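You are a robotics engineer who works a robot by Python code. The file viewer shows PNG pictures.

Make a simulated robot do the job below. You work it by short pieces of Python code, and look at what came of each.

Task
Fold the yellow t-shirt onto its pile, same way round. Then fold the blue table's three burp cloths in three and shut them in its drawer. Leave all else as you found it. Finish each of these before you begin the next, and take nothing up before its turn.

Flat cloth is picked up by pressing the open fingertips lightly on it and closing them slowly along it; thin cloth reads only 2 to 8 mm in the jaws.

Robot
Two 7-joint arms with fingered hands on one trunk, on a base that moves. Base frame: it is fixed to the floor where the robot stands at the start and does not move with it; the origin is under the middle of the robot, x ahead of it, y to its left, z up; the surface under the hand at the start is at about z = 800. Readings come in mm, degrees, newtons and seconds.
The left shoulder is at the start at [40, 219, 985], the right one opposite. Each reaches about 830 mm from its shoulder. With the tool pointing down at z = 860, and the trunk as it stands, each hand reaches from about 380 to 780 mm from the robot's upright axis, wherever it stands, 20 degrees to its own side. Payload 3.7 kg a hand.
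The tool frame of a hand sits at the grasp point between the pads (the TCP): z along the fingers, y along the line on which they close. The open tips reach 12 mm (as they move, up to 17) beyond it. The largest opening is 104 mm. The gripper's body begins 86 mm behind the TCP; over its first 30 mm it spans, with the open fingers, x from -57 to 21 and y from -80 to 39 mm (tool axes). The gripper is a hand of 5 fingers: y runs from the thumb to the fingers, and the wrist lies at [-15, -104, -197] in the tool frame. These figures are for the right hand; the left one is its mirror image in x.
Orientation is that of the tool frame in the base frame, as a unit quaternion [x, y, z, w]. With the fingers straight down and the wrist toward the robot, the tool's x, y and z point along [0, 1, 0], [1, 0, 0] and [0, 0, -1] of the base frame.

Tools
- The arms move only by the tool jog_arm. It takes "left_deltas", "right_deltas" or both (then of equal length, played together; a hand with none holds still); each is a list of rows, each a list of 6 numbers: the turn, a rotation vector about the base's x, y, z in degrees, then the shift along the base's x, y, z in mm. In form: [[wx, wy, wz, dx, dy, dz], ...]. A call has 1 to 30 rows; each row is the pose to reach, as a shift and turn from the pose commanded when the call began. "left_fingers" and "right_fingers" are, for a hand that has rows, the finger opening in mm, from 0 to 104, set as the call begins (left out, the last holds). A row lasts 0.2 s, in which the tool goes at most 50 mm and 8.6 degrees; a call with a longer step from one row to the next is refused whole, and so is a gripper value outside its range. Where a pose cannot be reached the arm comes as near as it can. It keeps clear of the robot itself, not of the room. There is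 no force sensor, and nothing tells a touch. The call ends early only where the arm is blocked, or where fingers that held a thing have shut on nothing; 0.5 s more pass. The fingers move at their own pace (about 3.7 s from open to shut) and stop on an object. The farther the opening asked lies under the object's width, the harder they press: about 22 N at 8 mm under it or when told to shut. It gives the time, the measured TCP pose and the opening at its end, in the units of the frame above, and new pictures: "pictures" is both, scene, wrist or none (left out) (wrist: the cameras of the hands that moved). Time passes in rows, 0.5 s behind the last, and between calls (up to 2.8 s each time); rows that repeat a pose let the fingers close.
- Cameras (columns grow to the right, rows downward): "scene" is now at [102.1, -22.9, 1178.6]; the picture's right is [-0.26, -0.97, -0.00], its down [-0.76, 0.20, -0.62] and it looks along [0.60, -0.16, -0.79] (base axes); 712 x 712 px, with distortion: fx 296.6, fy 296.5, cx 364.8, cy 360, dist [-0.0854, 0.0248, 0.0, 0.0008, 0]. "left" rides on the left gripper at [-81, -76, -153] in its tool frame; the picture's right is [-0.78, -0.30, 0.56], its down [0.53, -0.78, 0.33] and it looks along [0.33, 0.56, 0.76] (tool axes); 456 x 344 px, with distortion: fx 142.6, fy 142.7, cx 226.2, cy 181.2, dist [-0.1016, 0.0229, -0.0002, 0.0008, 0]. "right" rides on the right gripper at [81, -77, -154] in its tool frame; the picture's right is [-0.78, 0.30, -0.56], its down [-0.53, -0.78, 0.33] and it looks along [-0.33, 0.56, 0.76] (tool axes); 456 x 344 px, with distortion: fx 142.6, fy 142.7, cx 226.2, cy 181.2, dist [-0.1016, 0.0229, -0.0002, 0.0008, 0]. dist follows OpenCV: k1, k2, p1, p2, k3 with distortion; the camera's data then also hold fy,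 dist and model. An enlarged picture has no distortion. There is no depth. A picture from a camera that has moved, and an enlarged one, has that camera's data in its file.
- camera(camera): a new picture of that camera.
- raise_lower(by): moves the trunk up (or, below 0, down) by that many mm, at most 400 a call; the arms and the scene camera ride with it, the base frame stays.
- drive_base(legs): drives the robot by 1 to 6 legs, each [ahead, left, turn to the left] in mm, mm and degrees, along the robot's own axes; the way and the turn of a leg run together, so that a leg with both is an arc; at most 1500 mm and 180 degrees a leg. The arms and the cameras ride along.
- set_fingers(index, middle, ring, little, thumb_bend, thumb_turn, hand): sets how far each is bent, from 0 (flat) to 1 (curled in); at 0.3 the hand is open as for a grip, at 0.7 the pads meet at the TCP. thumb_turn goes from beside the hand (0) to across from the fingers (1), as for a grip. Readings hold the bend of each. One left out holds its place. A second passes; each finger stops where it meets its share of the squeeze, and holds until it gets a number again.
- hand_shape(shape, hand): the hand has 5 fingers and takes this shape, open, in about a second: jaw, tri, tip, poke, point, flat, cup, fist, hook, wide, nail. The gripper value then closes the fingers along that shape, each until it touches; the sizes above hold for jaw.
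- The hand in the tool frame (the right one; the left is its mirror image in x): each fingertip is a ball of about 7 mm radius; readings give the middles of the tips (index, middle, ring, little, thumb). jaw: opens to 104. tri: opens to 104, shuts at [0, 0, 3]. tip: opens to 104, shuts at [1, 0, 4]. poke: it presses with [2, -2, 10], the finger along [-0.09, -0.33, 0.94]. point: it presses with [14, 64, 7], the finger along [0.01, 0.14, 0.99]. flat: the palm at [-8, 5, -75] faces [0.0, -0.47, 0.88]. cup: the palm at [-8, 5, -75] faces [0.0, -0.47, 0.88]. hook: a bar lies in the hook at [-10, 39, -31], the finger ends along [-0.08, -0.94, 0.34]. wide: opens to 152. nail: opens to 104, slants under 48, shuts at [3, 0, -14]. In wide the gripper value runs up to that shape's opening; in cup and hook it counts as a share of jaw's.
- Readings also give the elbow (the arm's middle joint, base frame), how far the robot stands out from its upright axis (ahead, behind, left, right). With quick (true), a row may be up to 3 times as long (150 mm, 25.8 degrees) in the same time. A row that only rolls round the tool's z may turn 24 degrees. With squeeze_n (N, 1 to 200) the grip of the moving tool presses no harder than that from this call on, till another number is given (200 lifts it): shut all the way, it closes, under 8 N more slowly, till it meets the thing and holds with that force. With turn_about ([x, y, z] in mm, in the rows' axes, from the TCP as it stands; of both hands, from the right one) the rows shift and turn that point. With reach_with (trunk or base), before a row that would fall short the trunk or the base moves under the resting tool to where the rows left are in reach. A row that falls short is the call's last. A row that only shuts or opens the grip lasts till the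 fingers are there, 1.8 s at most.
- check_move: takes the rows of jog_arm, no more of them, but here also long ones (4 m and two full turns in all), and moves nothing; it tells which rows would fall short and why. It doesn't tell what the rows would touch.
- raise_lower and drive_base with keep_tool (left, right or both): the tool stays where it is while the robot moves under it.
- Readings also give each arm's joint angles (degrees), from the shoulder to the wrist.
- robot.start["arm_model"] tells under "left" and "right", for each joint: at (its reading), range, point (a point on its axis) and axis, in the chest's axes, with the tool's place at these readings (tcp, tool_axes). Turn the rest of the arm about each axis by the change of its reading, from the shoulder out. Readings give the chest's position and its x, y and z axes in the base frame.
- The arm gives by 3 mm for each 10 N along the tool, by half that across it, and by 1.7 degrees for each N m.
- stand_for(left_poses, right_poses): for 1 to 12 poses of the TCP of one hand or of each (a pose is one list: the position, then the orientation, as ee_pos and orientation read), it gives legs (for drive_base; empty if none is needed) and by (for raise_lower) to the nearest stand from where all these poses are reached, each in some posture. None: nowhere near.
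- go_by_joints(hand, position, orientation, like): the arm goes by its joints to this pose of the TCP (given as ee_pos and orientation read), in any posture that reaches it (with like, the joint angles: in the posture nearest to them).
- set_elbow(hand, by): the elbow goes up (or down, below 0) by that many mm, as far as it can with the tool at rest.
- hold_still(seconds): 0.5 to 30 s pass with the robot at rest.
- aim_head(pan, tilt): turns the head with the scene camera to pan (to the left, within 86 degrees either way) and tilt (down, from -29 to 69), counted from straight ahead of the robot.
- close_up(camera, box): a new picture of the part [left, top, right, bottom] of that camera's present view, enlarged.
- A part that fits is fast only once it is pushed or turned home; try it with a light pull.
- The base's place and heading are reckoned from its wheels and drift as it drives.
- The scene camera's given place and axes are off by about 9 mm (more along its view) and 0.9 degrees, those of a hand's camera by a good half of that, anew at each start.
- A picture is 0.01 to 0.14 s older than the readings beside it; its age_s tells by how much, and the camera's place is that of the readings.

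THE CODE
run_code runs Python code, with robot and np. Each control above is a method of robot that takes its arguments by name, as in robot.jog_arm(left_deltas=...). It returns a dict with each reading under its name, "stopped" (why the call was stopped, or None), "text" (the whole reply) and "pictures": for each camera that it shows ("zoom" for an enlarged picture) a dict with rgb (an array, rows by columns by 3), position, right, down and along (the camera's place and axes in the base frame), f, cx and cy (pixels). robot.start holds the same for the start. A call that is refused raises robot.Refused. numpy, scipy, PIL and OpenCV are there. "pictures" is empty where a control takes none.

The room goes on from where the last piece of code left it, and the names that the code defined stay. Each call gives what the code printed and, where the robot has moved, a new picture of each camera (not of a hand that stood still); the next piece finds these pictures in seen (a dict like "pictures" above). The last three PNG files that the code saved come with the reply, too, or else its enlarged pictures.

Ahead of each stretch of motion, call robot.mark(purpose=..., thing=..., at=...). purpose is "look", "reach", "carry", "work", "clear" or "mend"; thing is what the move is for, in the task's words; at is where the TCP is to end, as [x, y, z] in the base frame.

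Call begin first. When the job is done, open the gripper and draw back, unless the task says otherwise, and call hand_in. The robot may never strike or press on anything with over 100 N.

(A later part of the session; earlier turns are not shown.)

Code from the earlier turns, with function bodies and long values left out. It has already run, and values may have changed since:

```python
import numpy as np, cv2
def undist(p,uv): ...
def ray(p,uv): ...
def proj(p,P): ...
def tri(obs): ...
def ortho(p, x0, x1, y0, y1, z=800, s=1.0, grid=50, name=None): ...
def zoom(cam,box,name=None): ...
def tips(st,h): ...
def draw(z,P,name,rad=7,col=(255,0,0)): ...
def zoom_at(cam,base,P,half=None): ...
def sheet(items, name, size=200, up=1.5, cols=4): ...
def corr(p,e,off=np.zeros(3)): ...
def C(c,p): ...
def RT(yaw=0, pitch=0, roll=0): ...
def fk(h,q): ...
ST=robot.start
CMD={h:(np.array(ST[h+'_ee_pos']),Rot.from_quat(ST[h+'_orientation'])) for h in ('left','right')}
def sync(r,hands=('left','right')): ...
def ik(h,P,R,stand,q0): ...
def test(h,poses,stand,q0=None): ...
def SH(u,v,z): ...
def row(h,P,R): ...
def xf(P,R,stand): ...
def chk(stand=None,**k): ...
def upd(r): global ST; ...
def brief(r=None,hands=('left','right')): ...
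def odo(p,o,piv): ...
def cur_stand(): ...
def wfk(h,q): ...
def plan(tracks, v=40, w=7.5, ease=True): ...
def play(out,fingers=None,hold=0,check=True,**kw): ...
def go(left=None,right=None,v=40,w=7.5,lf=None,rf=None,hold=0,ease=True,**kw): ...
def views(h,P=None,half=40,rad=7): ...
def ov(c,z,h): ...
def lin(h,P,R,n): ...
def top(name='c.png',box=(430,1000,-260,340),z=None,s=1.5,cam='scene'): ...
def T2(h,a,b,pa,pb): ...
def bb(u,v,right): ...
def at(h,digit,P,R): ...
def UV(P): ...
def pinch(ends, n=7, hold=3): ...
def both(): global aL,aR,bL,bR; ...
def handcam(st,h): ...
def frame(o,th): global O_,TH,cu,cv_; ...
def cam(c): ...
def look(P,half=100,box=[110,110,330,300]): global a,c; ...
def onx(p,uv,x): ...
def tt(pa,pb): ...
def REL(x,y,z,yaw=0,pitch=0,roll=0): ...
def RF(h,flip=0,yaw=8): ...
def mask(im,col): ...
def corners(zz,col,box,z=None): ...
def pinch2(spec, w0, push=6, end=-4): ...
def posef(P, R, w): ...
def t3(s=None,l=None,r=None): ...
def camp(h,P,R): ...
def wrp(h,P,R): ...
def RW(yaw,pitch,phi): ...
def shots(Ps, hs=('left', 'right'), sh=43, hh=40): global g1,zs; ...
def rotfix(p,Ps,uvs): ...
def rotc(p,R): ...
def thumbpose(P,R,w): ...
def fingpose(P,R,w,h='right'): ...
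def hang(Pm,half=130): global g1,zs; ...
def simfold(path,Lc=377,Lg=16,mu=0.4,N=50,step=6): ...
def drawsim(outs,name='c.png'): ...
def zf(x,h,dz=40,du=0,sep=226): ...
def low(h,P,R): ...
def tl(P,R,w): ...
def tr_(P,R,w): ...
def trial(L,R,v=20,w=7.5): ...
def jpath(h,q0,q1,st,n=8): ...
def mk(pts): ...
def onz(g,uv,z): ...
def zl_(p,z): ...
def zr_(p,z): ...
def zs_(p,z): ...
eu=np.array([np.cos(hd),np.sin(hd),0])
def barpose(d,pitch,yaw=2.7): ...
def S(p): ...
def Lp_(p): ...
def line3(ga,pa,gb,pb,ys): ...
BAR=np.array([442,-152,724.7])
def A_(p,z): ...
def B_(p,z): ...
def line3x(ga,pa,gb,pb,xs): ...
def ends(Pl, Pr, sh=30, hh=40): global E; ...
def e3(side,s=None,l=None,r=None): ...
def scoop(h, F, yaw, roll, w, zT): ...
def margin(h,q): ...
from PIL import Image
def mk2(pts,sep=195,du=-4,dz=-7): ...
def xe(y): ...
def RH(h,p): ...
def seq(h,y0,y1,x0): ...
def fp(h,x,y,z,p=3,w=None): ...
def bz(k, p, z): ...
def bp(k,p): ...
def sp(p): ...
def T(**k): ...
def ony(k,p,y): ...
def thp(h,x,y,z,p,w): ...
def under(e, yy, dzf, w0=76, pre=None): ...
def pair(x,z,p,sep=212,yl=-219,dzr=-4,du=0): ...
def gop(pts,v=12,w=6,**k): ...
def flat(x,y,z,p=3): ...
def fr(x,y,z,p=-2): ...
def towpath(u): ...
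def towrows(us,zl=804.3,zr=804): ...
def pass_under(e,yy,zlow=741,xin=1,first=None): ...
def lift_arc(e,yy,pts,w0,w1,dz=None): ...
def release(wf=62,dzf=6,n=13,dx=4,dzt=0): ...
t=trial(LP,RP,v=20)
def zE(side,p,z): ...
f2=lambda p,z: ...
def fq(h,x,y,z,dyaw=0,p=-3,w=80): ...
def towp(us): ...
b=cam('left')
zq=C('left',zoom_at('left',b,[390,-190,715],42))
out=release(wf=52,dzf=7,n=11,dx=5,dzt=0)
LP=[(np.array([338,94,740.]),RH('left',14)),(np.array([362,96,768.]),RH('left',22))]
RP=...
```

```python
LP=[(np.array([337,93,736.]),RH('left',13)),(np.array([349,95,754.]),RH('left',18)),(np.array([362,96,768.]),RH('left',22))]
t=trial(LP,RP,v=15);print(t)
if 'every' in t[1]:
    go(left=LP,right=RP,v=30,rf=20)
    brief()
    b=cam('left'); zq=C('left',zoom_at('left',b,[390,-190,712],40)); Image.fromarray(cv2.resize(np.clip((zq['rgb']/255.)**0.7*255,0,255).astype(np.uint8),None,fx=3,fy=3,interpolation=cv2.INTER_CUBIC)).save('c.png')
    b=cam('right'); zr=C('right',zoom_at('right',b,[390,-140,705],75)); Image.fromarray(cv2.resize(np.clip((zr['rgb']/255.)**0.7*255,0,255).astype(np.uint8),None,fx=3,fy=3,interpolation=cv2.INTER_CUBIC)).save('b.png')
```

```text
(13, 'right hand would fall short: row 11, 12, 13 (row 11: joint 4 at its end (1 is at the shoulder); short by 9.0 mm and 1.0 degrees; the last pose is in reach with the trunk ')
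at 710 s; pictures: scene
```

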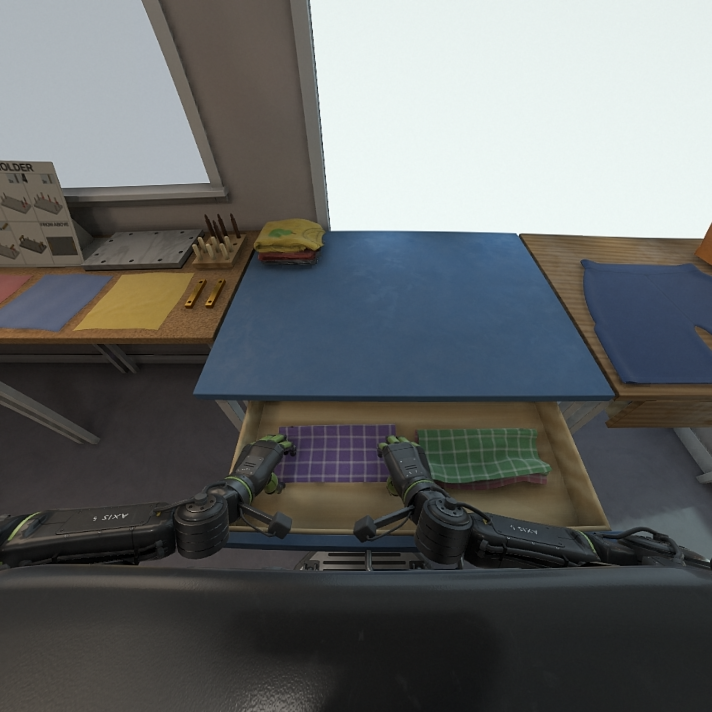

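```python
RP=[(np.array([350,-128,748.]),RH('right',16)),(np.array([378,-150,788.]),RH('right',30)),(np.array([362,-215,816.]),RT(10,45,3))]
Rpush=RT(3,60,0)
RP2=[(np.array([280,-290,822.]),RT(6,54,1)),(np.array([180,-318,818.]),RT(4,57,0)),(np.array([152,-310,788.]),RT(3,59,0)),(np.array([160,-300,756.]),Rpush),(np.array([180,-297,748.]),Rpush)]
RP3=[(np.array([180,-297,748.])+eu*s,Rpush) for s in (100,200,295)]
print(trial(None,RP+RP2+RP3,v=25))
test('right',RP+RP2+RP3,cur_stand())
t=trial(LP,RP,v=15);print(t)
if 'every' in t[1]:
    go(left=LP,right=RP,v=30,rf=20)
    brief()
    b=cam('left'); zq=C('left',zoom_at('left',b,[390,-190,712],40)); Image.fromarray(cv2.resize(np.clip((zq['rgb']/255.)**0.7*255,0,255).astype(np.uint8),None,fx=3,fy=3,interpolation=cv2.INTER_CUBIC)).save('c.png')
    hang([385,-130,705],150)
```

```text
(32, 'every row is in reach')
right [ 350. -128.  748.] [ -3.  34. -59. 135. -28. -70.  61.] err 0.0 elbow [ 103. -464.  860.]
right [ 378. -150.  788.] [ -7.  39. -55. 137. -41. -59.  68.] err 0.0 elbow [  87. -492.  878.]
right [ 362. -215.  816.] [-14.  55. -60. 137. -74. -61.  96.] err 0.0 elbow [  74. -552.  938.]
right [ 280. -290.  822.] [ -23.   66.  -72.  132. -102.  -83.  116.] err 0.0 elbow [  61. -587.  997.]
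right [ 180. -318.  818.] [ -35.   64.  -79.  122. -118. -100.  120.] err 0.0 elbow [  26. -582. 1002.]
right [ 152. -310.  788.] [ -37.   56.  -77.  112. -121. -103.  123.] err 0.0 elbow [  -3. -560.  978.]
right [ 160. -300.  756.] [ -36.   51.  -74.  105. -120. -100.  127.] err 0.0 elbow [ -11. -543.  956.]
right [ 180. -297.  748.] [ -34.   51.  -73.  105. -118.  -98.  127.] err 0.0 elbow [  -5. -541.  950.]
right [ 279.9 -292.3  748. ] [ -24.   52.  -67.  111. -108.  -86.  126.] err 0.0 elbow [  33. -546.  940.]
right [ 379.8 -287.6  748. ] [-14.  51. -61. 110. -98. -74. 125.] err 0.0 elbow [  69. -539.  923.]
right [ 474.7 -283.1  748. ] [ -3.  46. -56. 104. -91. -62. 125.] err 0.0 elbow [ 108. -519.  901.]
(12, 'every row is in reach')
t 712.6 base [45.8, -83.5, 3.0] chest [48.6, -86.4, 1132.3]
left [361.6  95.2 768.5] d [-0.4 -0.8  0.5] w 51.9 q [ 20.  66. -81. 139. -32. -61.  93.] elb [118. 417. 994.]
right [ 362.  -216.2  815.7] d [ 0.  -1.2 -0.3] w 19.9 q [ -2.  58. -73. 138. -72. -68.  99.] elb [ 112. -561.  947.]
at 713 s; pictures: scene, right, left, c.png, a.png
```

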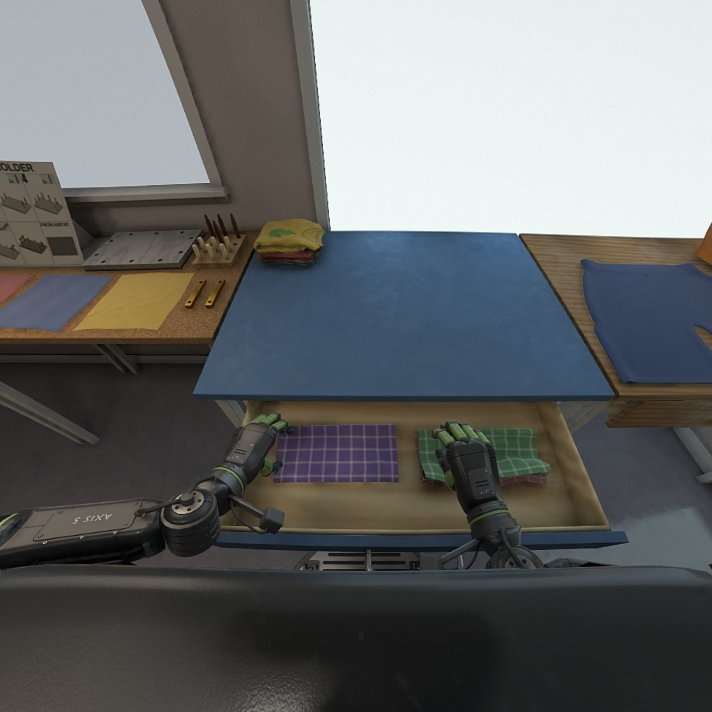

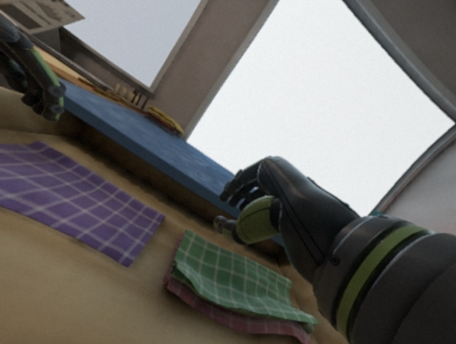

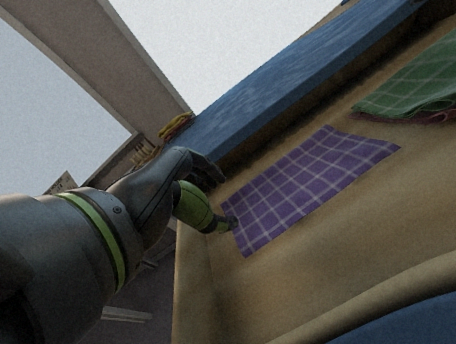

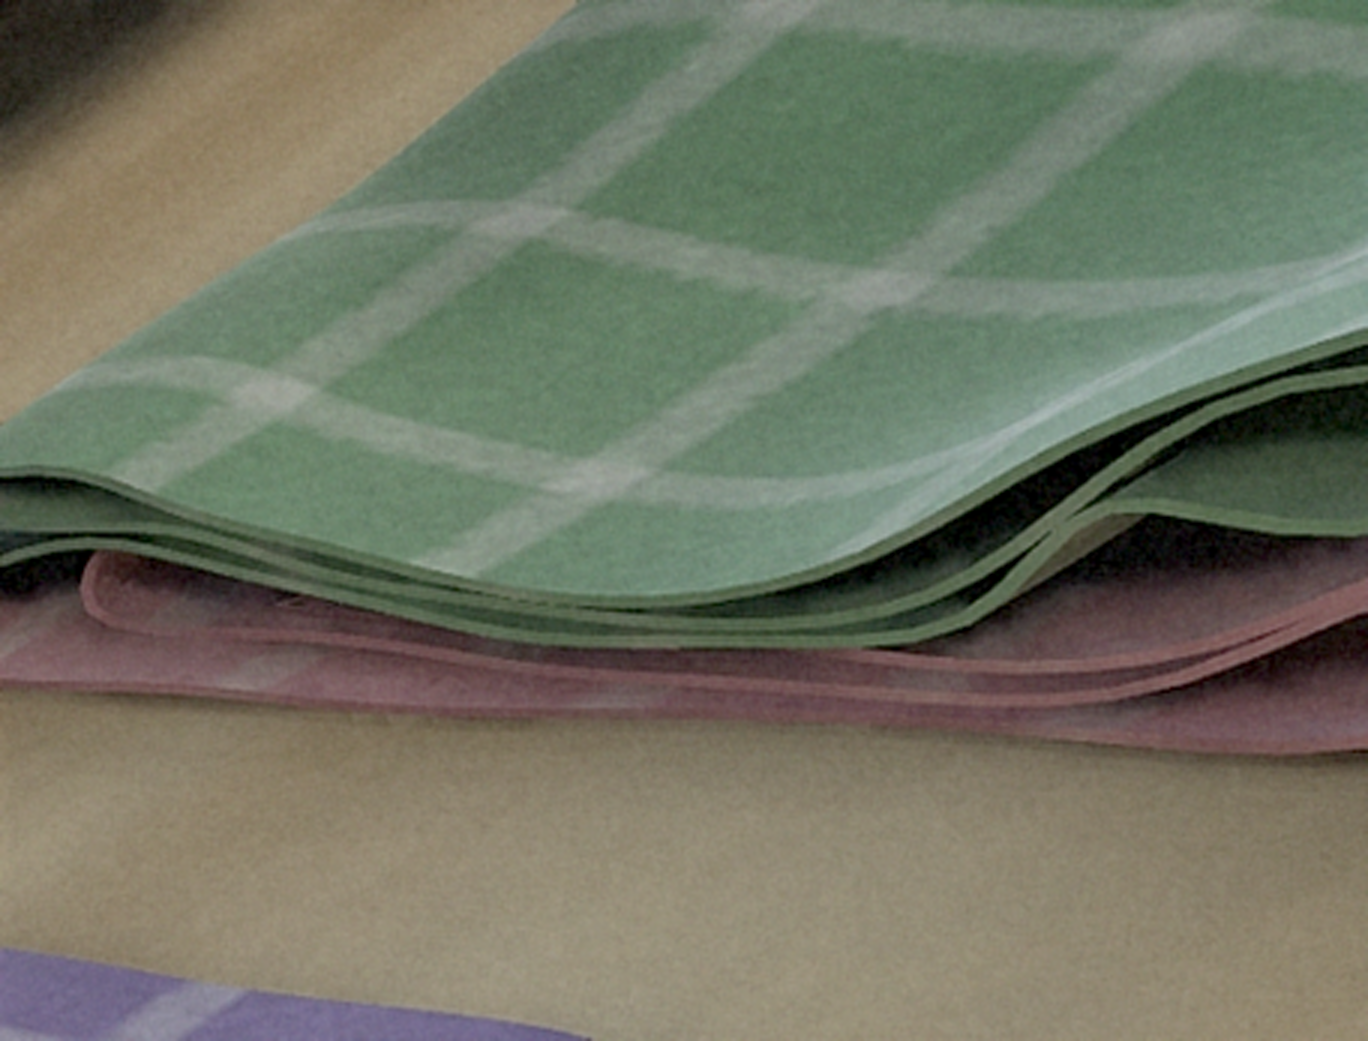

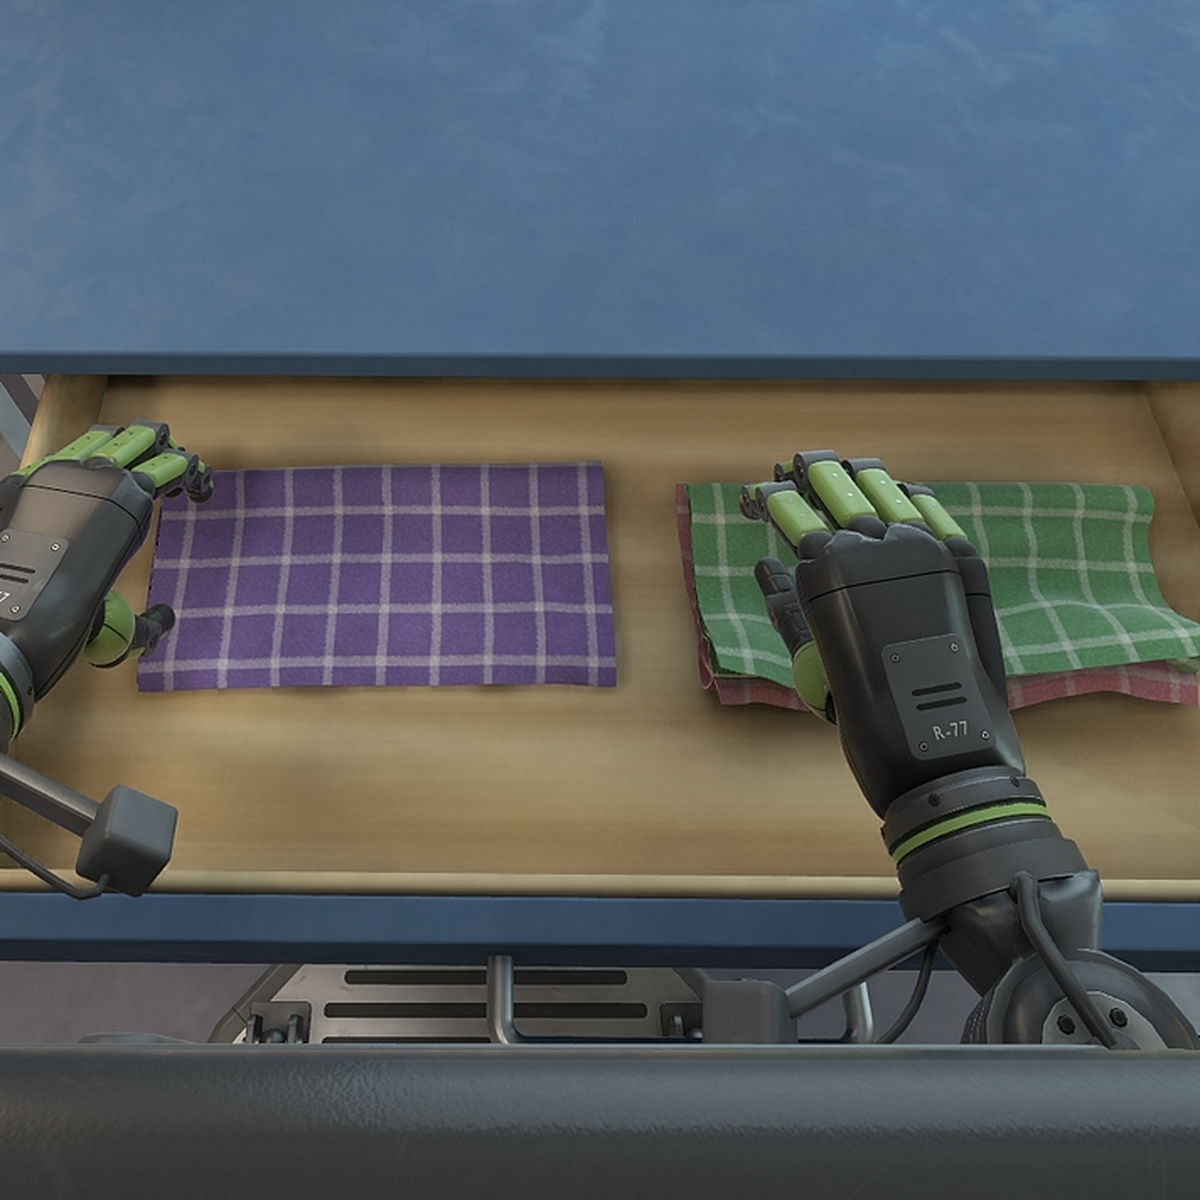

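```python
b=cam('left'); zq=C('left',zoom_at('left',b,[382,-190,708],66)); Image.fromarray(cv2.resize(np.clip((zq['rgb']/255.)**0.7*255,0,255).astype(np.uint8),None,fx=3,fy=3,interpolation=cv2.INTER_CUBIC)).save('c.png')
b=cam('right'); zr=C('right',zoom_at('right',b,[360,-300,705],75)); Image.fromarray(cv2.resize(np.clip((zr['rgb']/255.)**0.7*255,0,255).astype(np.uint8),None,fx=3,fy=3,interpolation=cv2.INTER_CUBIC)).save('b.png')
```

```text
at 713 s; pictures: c.png, b.png
```

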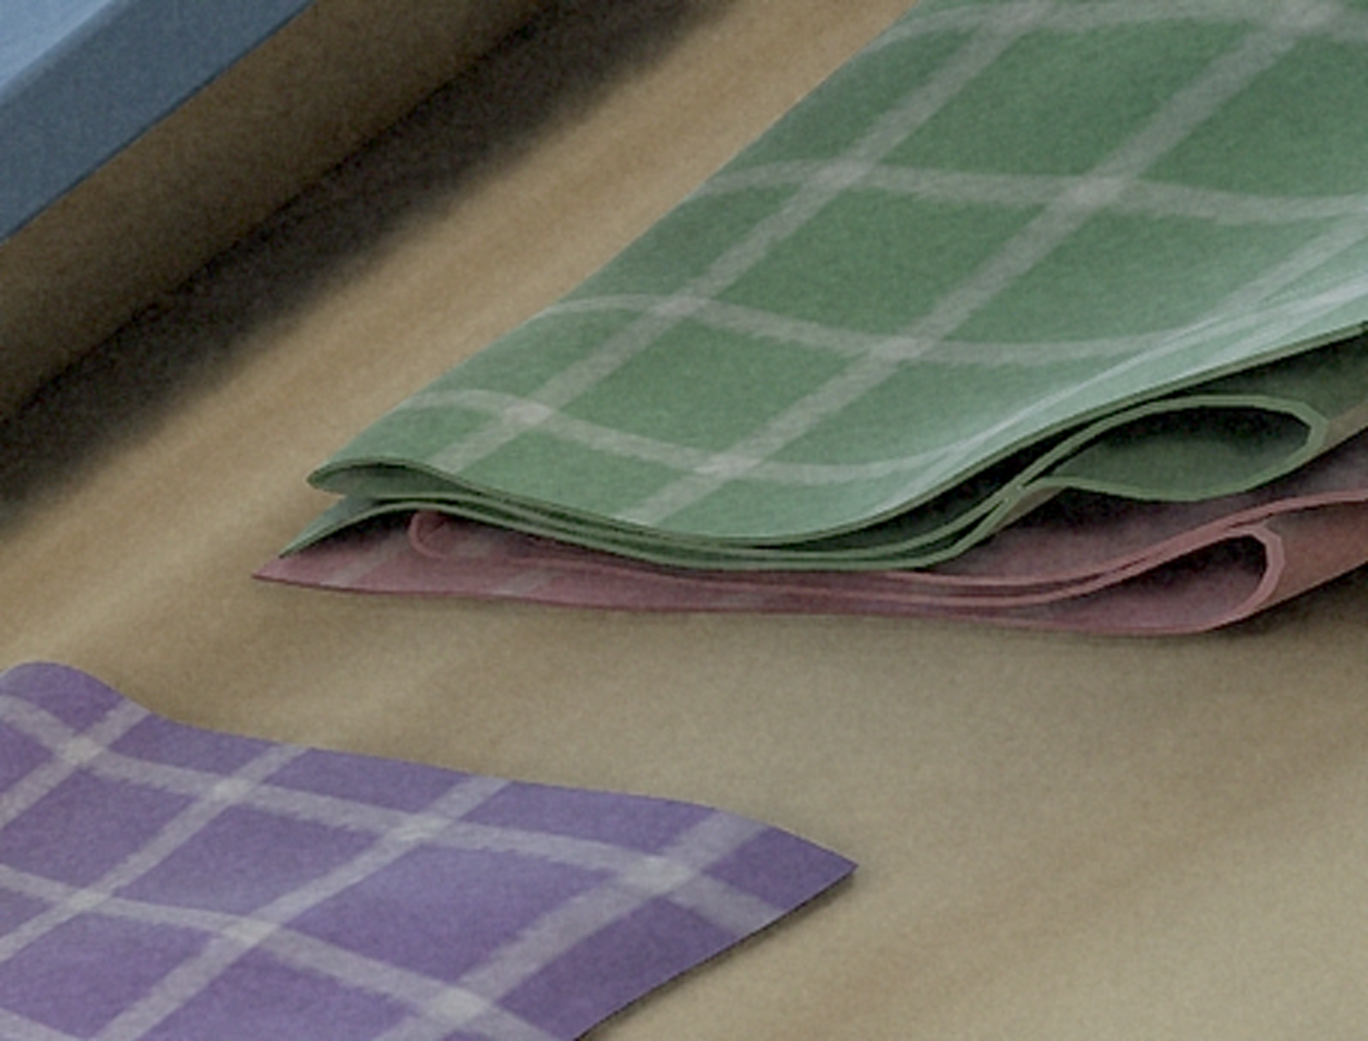

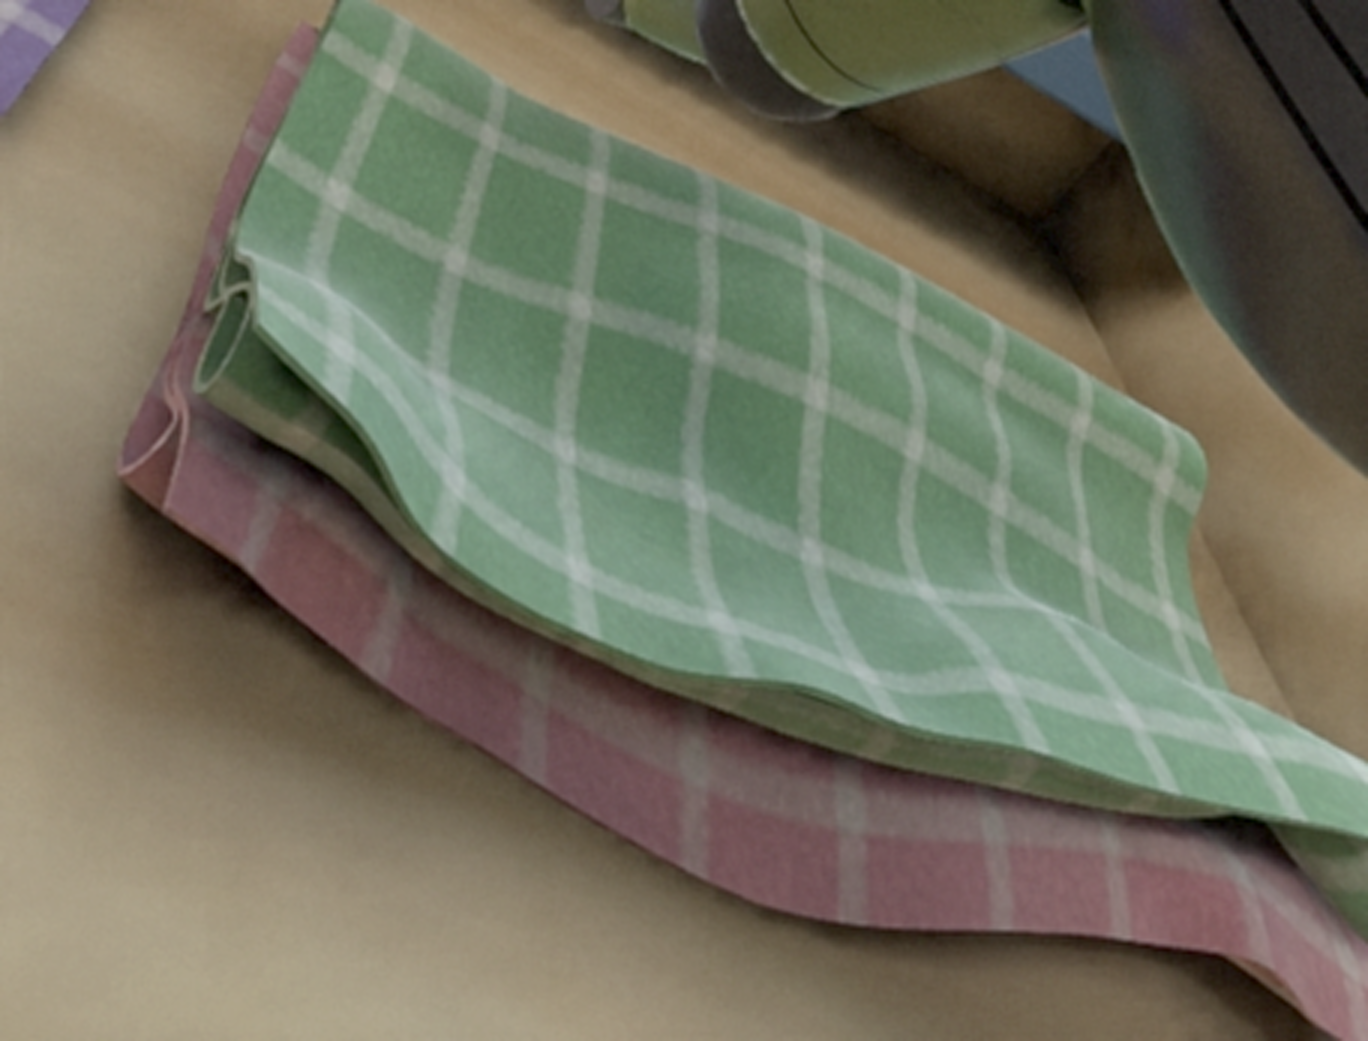

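```python
print(RP2,RP3)
brief()
r=robot.camera(camera='scene')
from PIL import Image
Image.fromarray(r['pictures']['scene']['rgb']).save('a.png')
```

```text
[(array([ 280., -290.,  822.]), Rotation.from_matrix(array([[-0.1,  0.6,  0.8],
                            [ 1. ,  0.1,  0.1],
                            [ 0. ,  0.8, -0.6]]))), (array([ 180., -318.,  818.]), Rotation.from_matrix(array([[-0.1,  0.5,  0.8],
                            [ 1. ,  0. ,  0.1],
                            [-0. ,  0.8, -0.5]]))), (array([ 152., -310.,  788.]), Rotation.from_matrix(array([[-0.1,  0.5,  0.9],
                            [ 1. ,  0. ,  0. ],
                            [ 0. ,  0.9, -0.5]]))), (array([ 160., -300.,  756.]), Rotation.from_matrix(array([[-0.1,  0.5,  0.9],
                            [ 1. ,  0. ,  0. ],
                            [ 0. ,  0.9, -0.5]]))), (array([ 180., -297.,  748.]), Rotation.from_matrix(array([[-0.1,  0.5,  0.9],
                            [ 1. ,  0. ,  0. ],
                            [ 0. ,  0.9, -0.5]])))] [(array([ 279.9, -292.3,  748. ]), Rotation.from_matrix(array([[-0.1,  0.5,  0.9],
                            [ 1. ,  0. ,  0. ],
                            [ 0. ,  0.9, -0.5]]))), (array([ 379.8, -287.6,  748. ]), Rotation.from_matrix(array([[-0.1,  0.5,  0.9],
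                            [ 1. ,  0. ,  0. ],
                            [ 0. ,  0.9, -0.5]]))), (array([ 474.7, -283.1,  748. ]), Rotation.from_matrix(array([[-0.1,  0.5,  0.9],
                            [ 1. ,  0. ,  0. ],
                            [ 0. ,  0.9, -0.5]])))]
t 712.6 base [45.8, -83.5, 3.0] chest [48.6, -86.4, 1132.3]
left [361.6  95.2 768.5] d [-0.4 -0.8  0.5] w 51.9 q [ 20.  66. -81. 139. -32. -61.  93.] elb [118. 417. 994.]
right [ 362.  -216.2  815.7] d [ 0.  -1.2 -0.3] w 19.9 q [ -2.  58. -73. 138. -72. -68.  99.] elb [ 112. -561.  947.]
at 713 s; pictures: a.png
```

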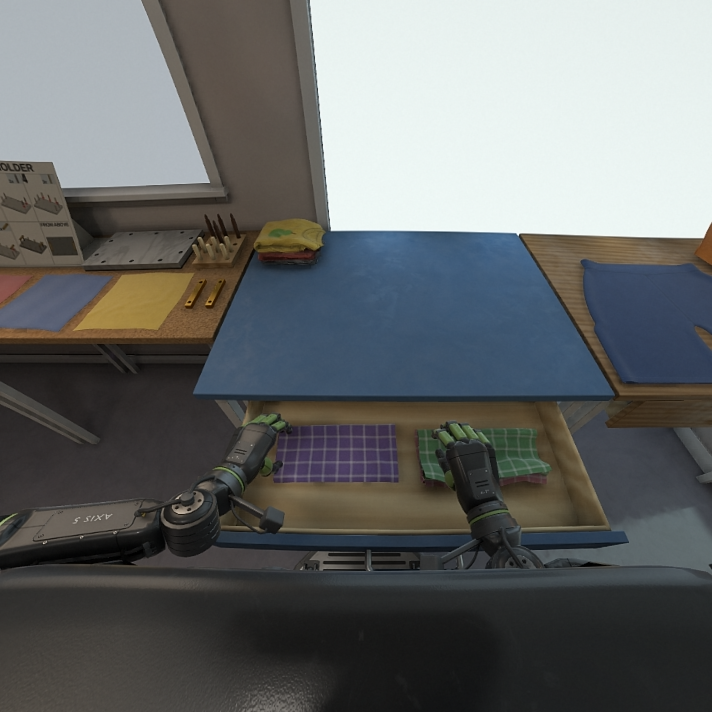

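```python
LP=[(np.array([382,98,786.]),RH('left',26)),(np.array([405,103,815.]),RH('left',28)),(np.array([432,115,845.]),RH('left',29)),(np.array([455,130,870.]),RH('left',30)),(np.array([470,142,882.]),RH('left',30))]
print(trial(LP,RP2,v=35))
out=plan({'left':LP,'right':RP2},35,7.5)
print(len(out['left']), xe(100), xe(-295))
T0={h:np.array([CMD[h][1].inv().apply(t-CMD[h][0]) for t in np.array(tips(ST,h))]) for h in ('left','right')}
for i,((P,R),(P2,R2)) in enumerate(zip(out['left'],out['right'])):
    tl=P+R.apply(T0['left']); tr=P2+R2.apply(T0['right'])
    print(i,P.round(),'L tips maxx',tl[:,0].max().round(),'minz',tl[:,2].min().round(),'| R',P2.round(),'maxx',tr[:,0].max().round(),'minz',tr[:,2].min().round(),'wrist',(P2+R2.apply([-15,-104,-197])).round())
print(ST['text'])
```

```text
(11, 'every row is in reach')
11 464.3 482.865
0 [365.  96. 770.] L tips maxx 400.0 minz 755.0 | R [ 351. -230.  818.] maxx 369.0 minz 802.0 wrist [ 144. -289.  878.]
1 [370.  97. 774.] L tips maxx 405.0 minz 759.0 | R [ 329. -255.  820.] maxx 346.0 minz 804.0 wrist [ 118. -308.  870.]
2 [376.  97. 780.] L tips maxx 411.0 minz 764.0 | R [ 305. -275.  822.] maxx 321.0 minz 805.0 wrist [  90. -322.  862.]
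3 [382.  98. 786.] L tips maxx 417.0 minz 770.0 | R [ 279. -290.  822.] maxx 295.0 minz 805.0 wrist [  62. -332.  853.]
4 [388.  99. 793.] L tips maxx 422.0 minz 776.0 | R [ 249. -303.  822.] maxx 264.0 minz 805.0 wrist [  31. -340.  850.]
5 [394. 100. 801.] L tips maxx 428.0 minz 784.0 | R [ 216. -313.  821.] maxx 231.0 minz 804.0 wrist [  -3. -347.  845.]
6 [402. 102. 812.] L tips maxx 437.0 minz 794.0 | R [ 186. -318.  819.] maxx 201.0 minz 801.0 wrist [ -34. -349.  840.]
7 [419. 109. 831.] L tips maxx 453.0 minz 813.0 | R [ 160. -314.  804.] maxx 174.0 minz 787.0 wrist [ -61. -343.  820.]
8 [441. 120. 855.] L tips maxx 474.0 minz 836.0 | R [ 153. -306.  775.] maxx 167.0 minz 758.0 wrist [ -68. -333.  786.]
9 [460. 134. 875.] L tips maxx 494.0 minz 856.0 | R [ 165. -299.  752.] maxx 179.0 minz 735.0 wrist [ -56. -325.  761.]
10 [470. 142. 882.] L tips maxx 504.0 minz 863.0 | R [ 180. -297.  748.] maxx 194.0 minz 730.0 wrist [ -42. -324.  756.]
time_s: 712.6
left_ee_pos: [361.6, 95.2, 768.5]
left_orientation: [0.74, 0.644, 0.095, 0.168]
left_grip_width: 51.9
left_shape: jaw
left_bend: [0.5, 0.5, 0.5, 0.5, 0.51, 1.0]
left_fingertips: [[-5.8, 32.4, 3.1], [10.4, 32.2, 3.5], [28.0, 34.4, -0.4], [42.6, 35.2, -12.1], [0.5, -33.5, 2.8]]
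left_joint angles: [20.0, 65.7, -80.6, 139.1, -32.2, -61.4, 93.3]
left_elbow: [117.9, 417.1, 994.0]
right_ee_pos: [362.0, -216.2, 815.7]
right_orientation: [0.587, 0.714, 0.307, 0.226]
right_grip_width: 19.9
right_shape: jaw
right_bend: [0.63, 0.62, 0.62, 0.62, 0.62, 1.0]
right_fingertips: [[5.1, 17.8, 3.7], [-11.4, 18.0, 4.7], [-27.8, 18.2, -0.1], [-42.7, 20.0, -11.5], [-0.3, -18.3, 2.8]]
right_joint angles: [-1.8, 57.6, -73.2, 137.6, -72.2, -68.4, 98.6]
right_elbow: [112.0, -560.8, 946.9]
left joints allow a turn about the tool's z of: [80.0, -110.0]
right joints allow a turn about the tool's z of: [130.0, -70.0]
trunk travel left (down, up): [-370.0, 101.0]
robot x, y, heading: [45.8, -83.5, 3.0]
stands out: [380.0, 360.0, 560.0, 540.0]
chest position: [48.6, -86.4, 1132.3]
chest axes: [[0.9988, 0.0487, 0.0004], [-0.0487, 0.9988, -0.0002], [-0.0004, 0.0001, 1.0]]
head pan, tilt: [0.0, 52.0]
at 713 s; pictures: scene
```

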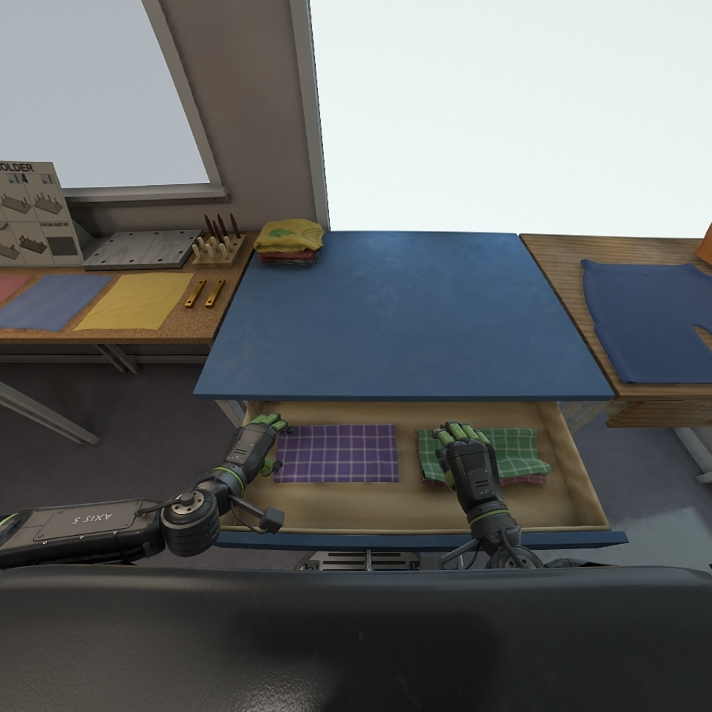

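```python
robot.mark(purpose='reach',thing='drawer',at=[180,-297,748])
go(left=LP,right=RP2,v=30,rf=0)
brief()
```

```text
t 716.1 base [45.7, -83.5, 3.0] chest [47.5, -86.7, 1132.4]
left [469.5 140.8 881.4] d [-0.5 -1.2 -0.6] w 51.9 q [ 39.  74. -70. 138.  -9. -49.  88.] elb [ 134.  438. 1058.]
right [ 179.5 -297.8  747.5] d [-0.5 -0.8 -0.5] w 0.0 q [ -27.   51.  -81.  105. -116. -102.  125.] elb [  16. -544.  942.]
at 716 s; pictures: scene, right, left
```

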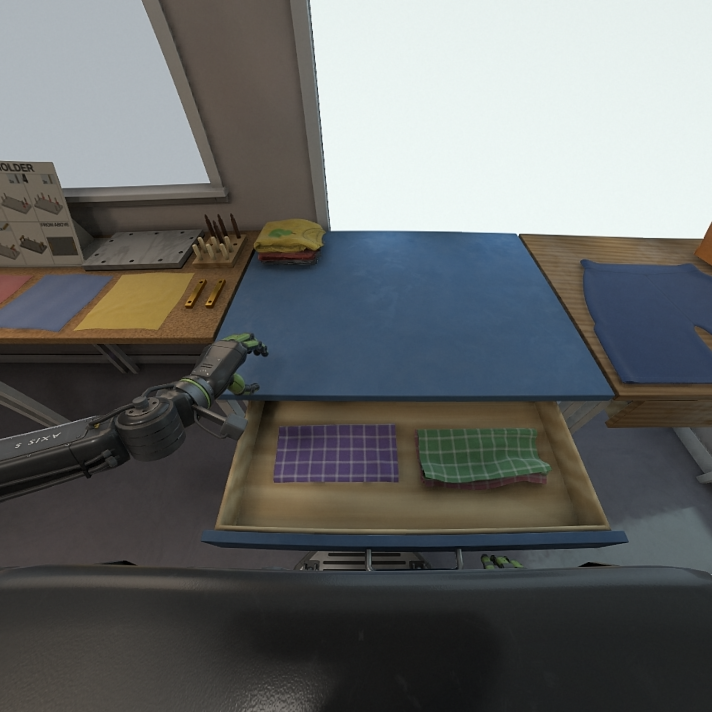

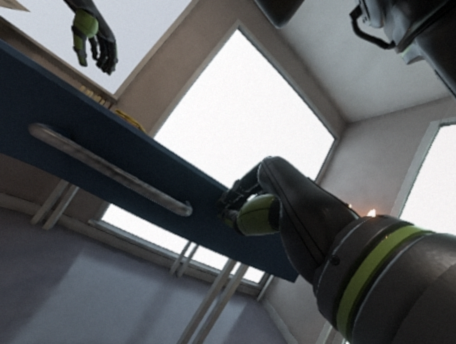

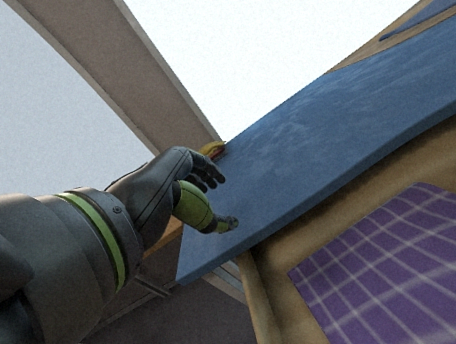

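```python
r=robot.close_up(camera='scene',box=[250,380,580,560])
Image.fromarray(r['pictures']['zoom']['rgb']).save('a.png')
r=robot.close_up(camera='scene',box=[405,395,565,515])
Image.fromarray(r['pictures']['zoom']['rgb']).save('b.png')
print(np.array(tips(ST,'right')).round())
```

```text
[[ 185. -292.  749.]
 [ 184. -307.  747.]
 [ 182. -326.  751.]
 [ 174. -341.  759.]
 [ 179. -297.  740.]]
at 716 s; pictures: a.png, b.png
```

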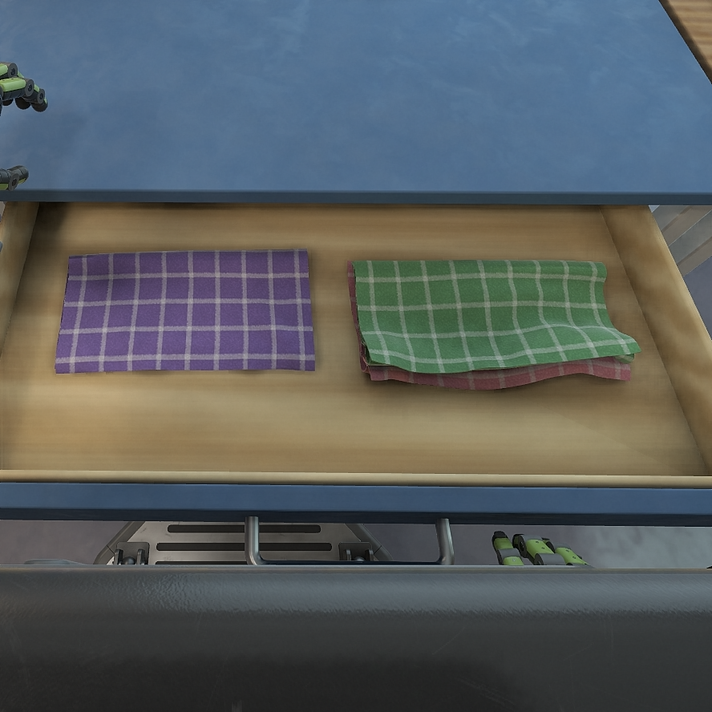

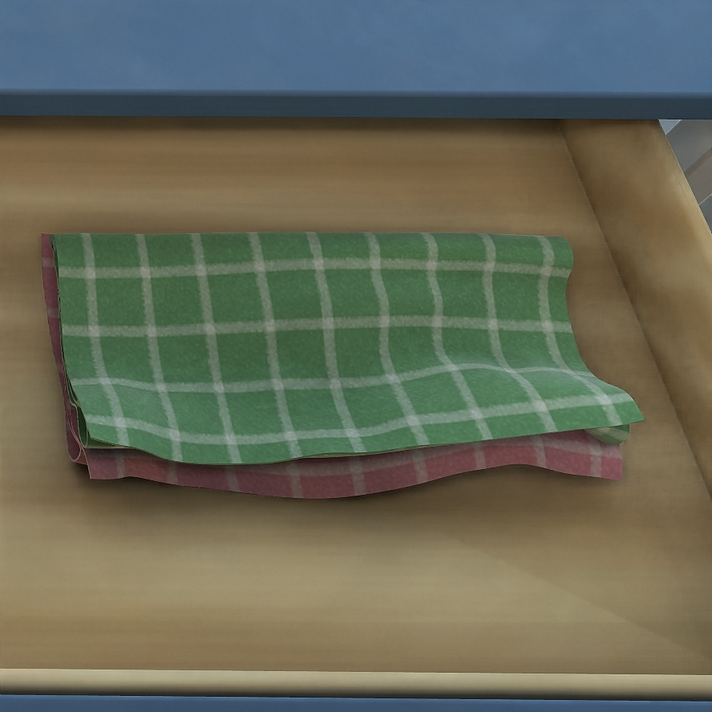

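```python
P0=np.array([180,-297,748.])
eu3=np.array([eu[0],eu[1],0.])
s=[7,14,21,29,39,52,68,86,105,124,143,162,181,199,216,231,244,255,264,271,276,279,280]
robot.mark(purpose='work',thing='drawer',at=list(map(float,P0+eu3*290)))
play({'right':[(P0+eu3*x,Rpush) for x in s]})
brief()
r=robot.close_up(camera='scene',box=[330,340,630,480])
Image.fromarray(r['pictures']['zoom']['rgb']).save('a.png')
```

```text
t 721.3 base [45.8, -83.5, 3.0] chest [49.1, -86.4, 1131.7]
left [470.7 141.1 881.2] d [ 0.7 -0.9 -0.8] w 51.9 q [ 39.  75. -70. 138.  -9. -50.  88.] elb [ 134.  438. 1057.]
right [ 460.4 -285.2  747.2] d [ 0.7 -1.4 -0.8] w 0.0 q [  2.  50. -66. 106. -88. -70. 124.] elb [ 126. -532.  913.]
at 721 s; pictures: scene, right, a.png
```

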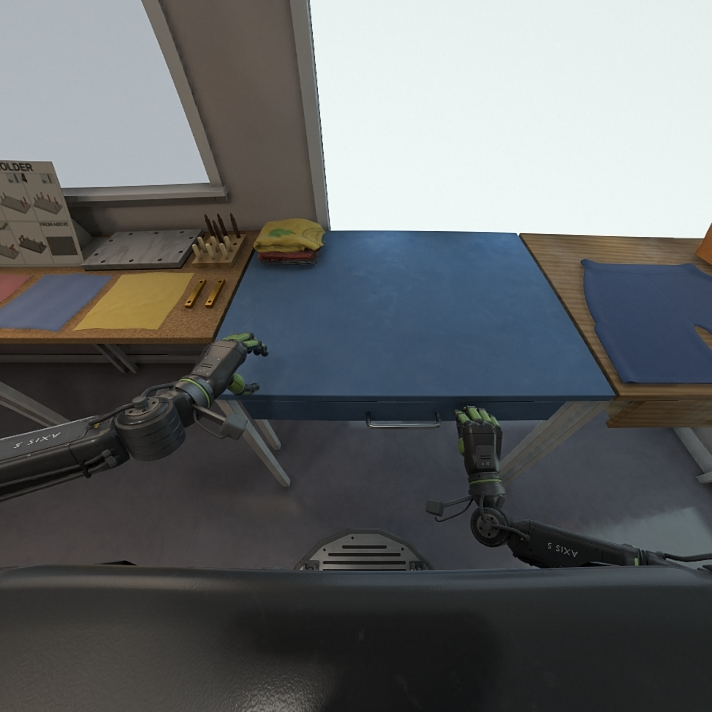

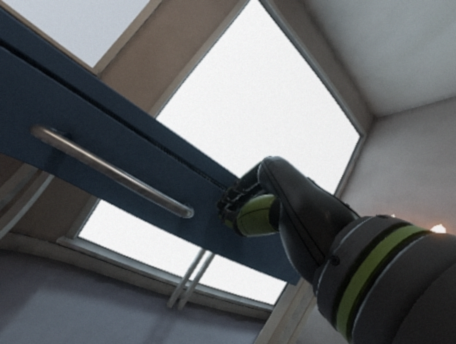

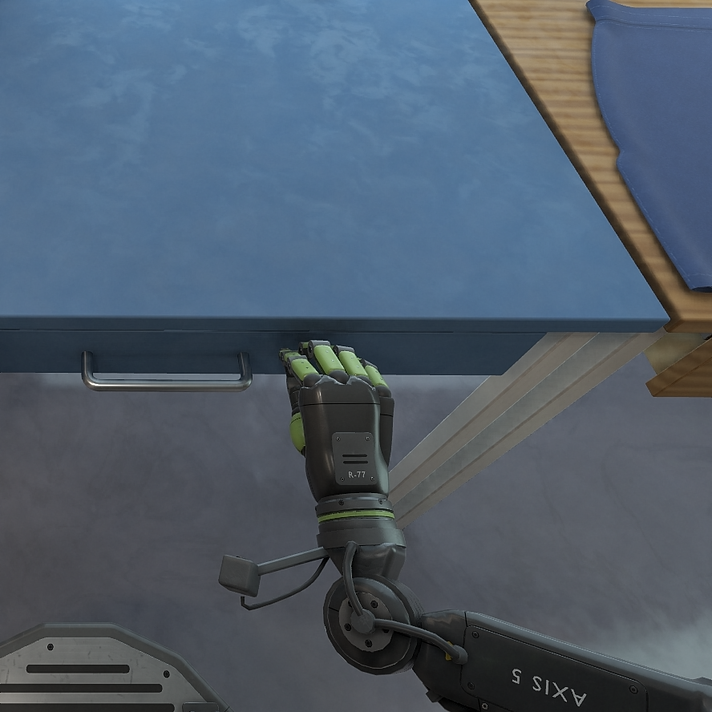

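```python
r=robot.close_up(camera='scene',box=[355,365,475,455]); ZS=r['pictures']['zoom']
Image.fromarray(ZS['rgb']).save('a.png')
r=robot.close_up(camera='right',box=[20,100,260,280]); ZR=r['pictures']['zoom']
Image.fromarray(ZR['rgb']).save('b.png')
def pj(c,P):
    d=np.array(P,float)-np.array(c['position']); z=d@np.array(c['along'])
    return np.round([c['cx']+c['f']*(d@np.array(c['right']))/z, c['cy']+c['f']*(d@np.array(c['down']))/z],1)
for dx in (0,-5,-10): print(dx,pj(ZS,np.array(BAR)+eu3*dx),pj(ZR,np.array(BAR)+eu3*dx))
print(ZS['rgb'].shape,ZR['rgb'].shape)
```

```text
0 [282.6 444.4] [185.9 126.8]
-5 [283.7 456.7] [181.3 126.6]
-10 [284.7 469.2] [176.3 126.4]
(712, 712, 3) (347, 456, 3)
at 721 s; pictures: a.png, b.png
```

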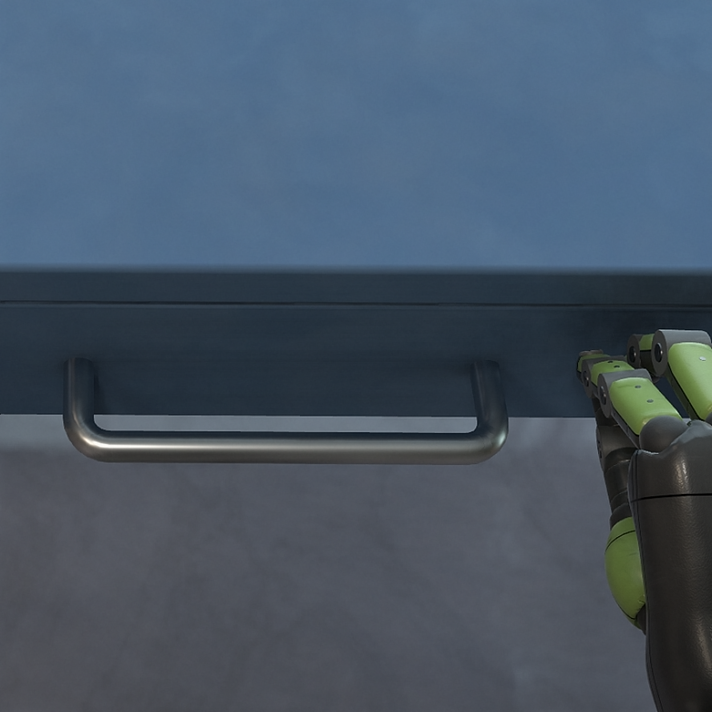

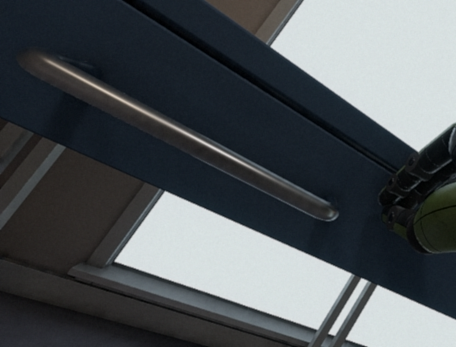

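```python
gs=C('scene',ZS); gr=C('right',ZR)
for dx in (0,-5,-10): print(dx,pj(gs,np.array(BAR)+eu3*dx),pj(gr,np.array(BAR)+eu3*dx))
print('bar from scene',onz(gs,(286,447),BAR[2]),'BAR',BAR)
print('table top edge',onz(gs,(286,268),800),'xe',xe(-152),' underside edge',onz(gs,(286,303),776),'panel top',onz(gs,(286,307),775))
print('bar ends', tri([(gs,(495,447)),(gr,(322,210))]), tri([(gs,(80,445)),(gr,(33,62))]))
```

```text
0 [276.1 445.3] [186.4 133.7]
-5 [277.1 457.5] [181.8 133.8]
-10 [278.2 469.8] [176.8 133.9]
bar from scene [ 441.5 -155.7  724.7] BAR [ 442.  -152.   724.7]
table top edge [ 474.2 -149.2  800. ] xe 476.144  underside edge [ 474.  -151.6  776. ] panel top [ 472.9 -151.7  775. ]
bar ends (array([ 446.3, -234.9,  722.5]), [0.6, 0.6]) (array([446. , -80.7, 717. ]), [4.7, 4.7])
at 721 s; pictures: none, as the robot has not moved
```

```python
Pe=CMD['right'][0]-eu3*120+np.array([0,-5,25.])
Lp=[(CMD['left'][0]+np.array([0,10,15.]),CMD['left'][1])]; Rp=[(Pe,Rpush)]
print(trial(Lp,Rp,v=20))
robot.mark(purpose='clear',thing='drawer',at=list(map(float,Pe)))
go(left=Lp,right=Rp,v=18,lf=90,rf=90)
brief()
```

```text
(8, 'every row is in reach')
t 723.3 base [45.8, -83.5, 3.0] chest [48.4, -86.5, 1131.8]
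left [470.9 151.2 897.2] d [ 0.9 -0.8  0.2] w 90.7 q [ 41.  78. -69. 139.  -5. -48.  87.] elb [ 125.  443. 1072.]
right [ 339.7 -295.3  772.6] d [-0.1 -0.8 -0.4] w 89.9 q [-13.  57. -70. 117. -99. -83. 122.] elb [  75. -561.  947.]
at 723 s; pictures: scene, right, left
```

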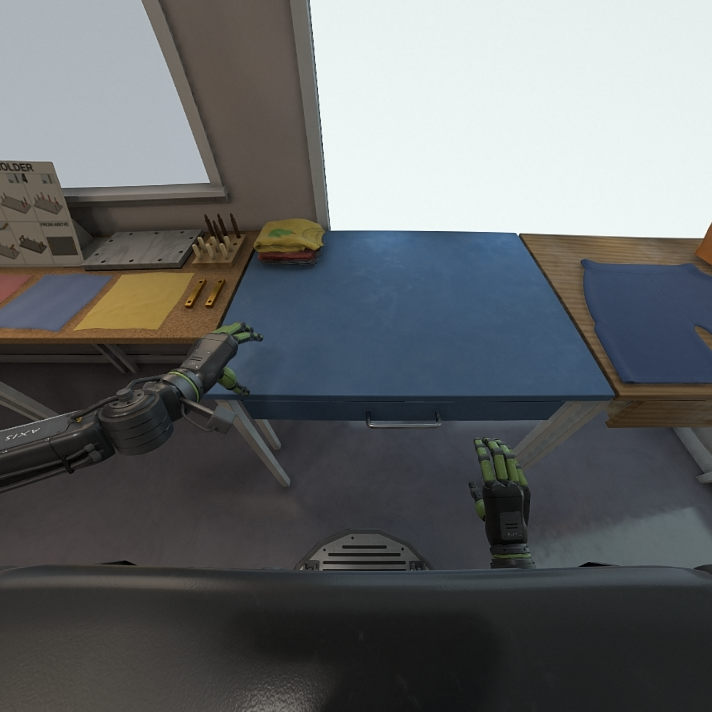

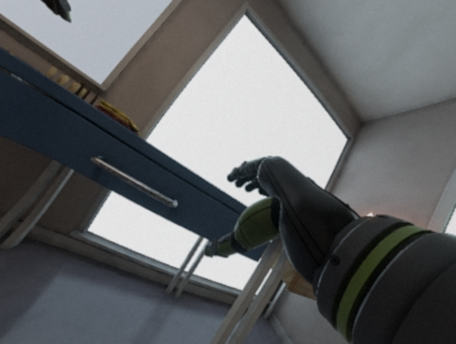

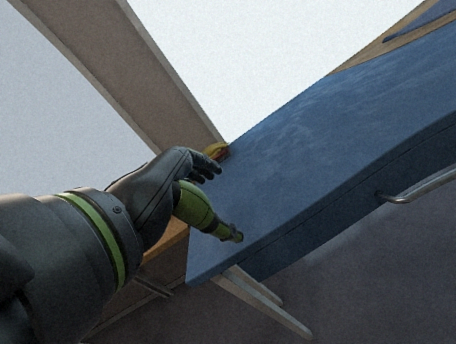

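```python
zoom('scene',[235,195,345,290],'a.png')
zoom('scene',[210,330,620,520],'b.png')
try:
    Image.fromarray(robot.start['pictures']['scene']['rgb']).save('c.png')
except Exception as e: print(e)
```

```text
at 723 s; pictures: a.png, b.png, c.png
```

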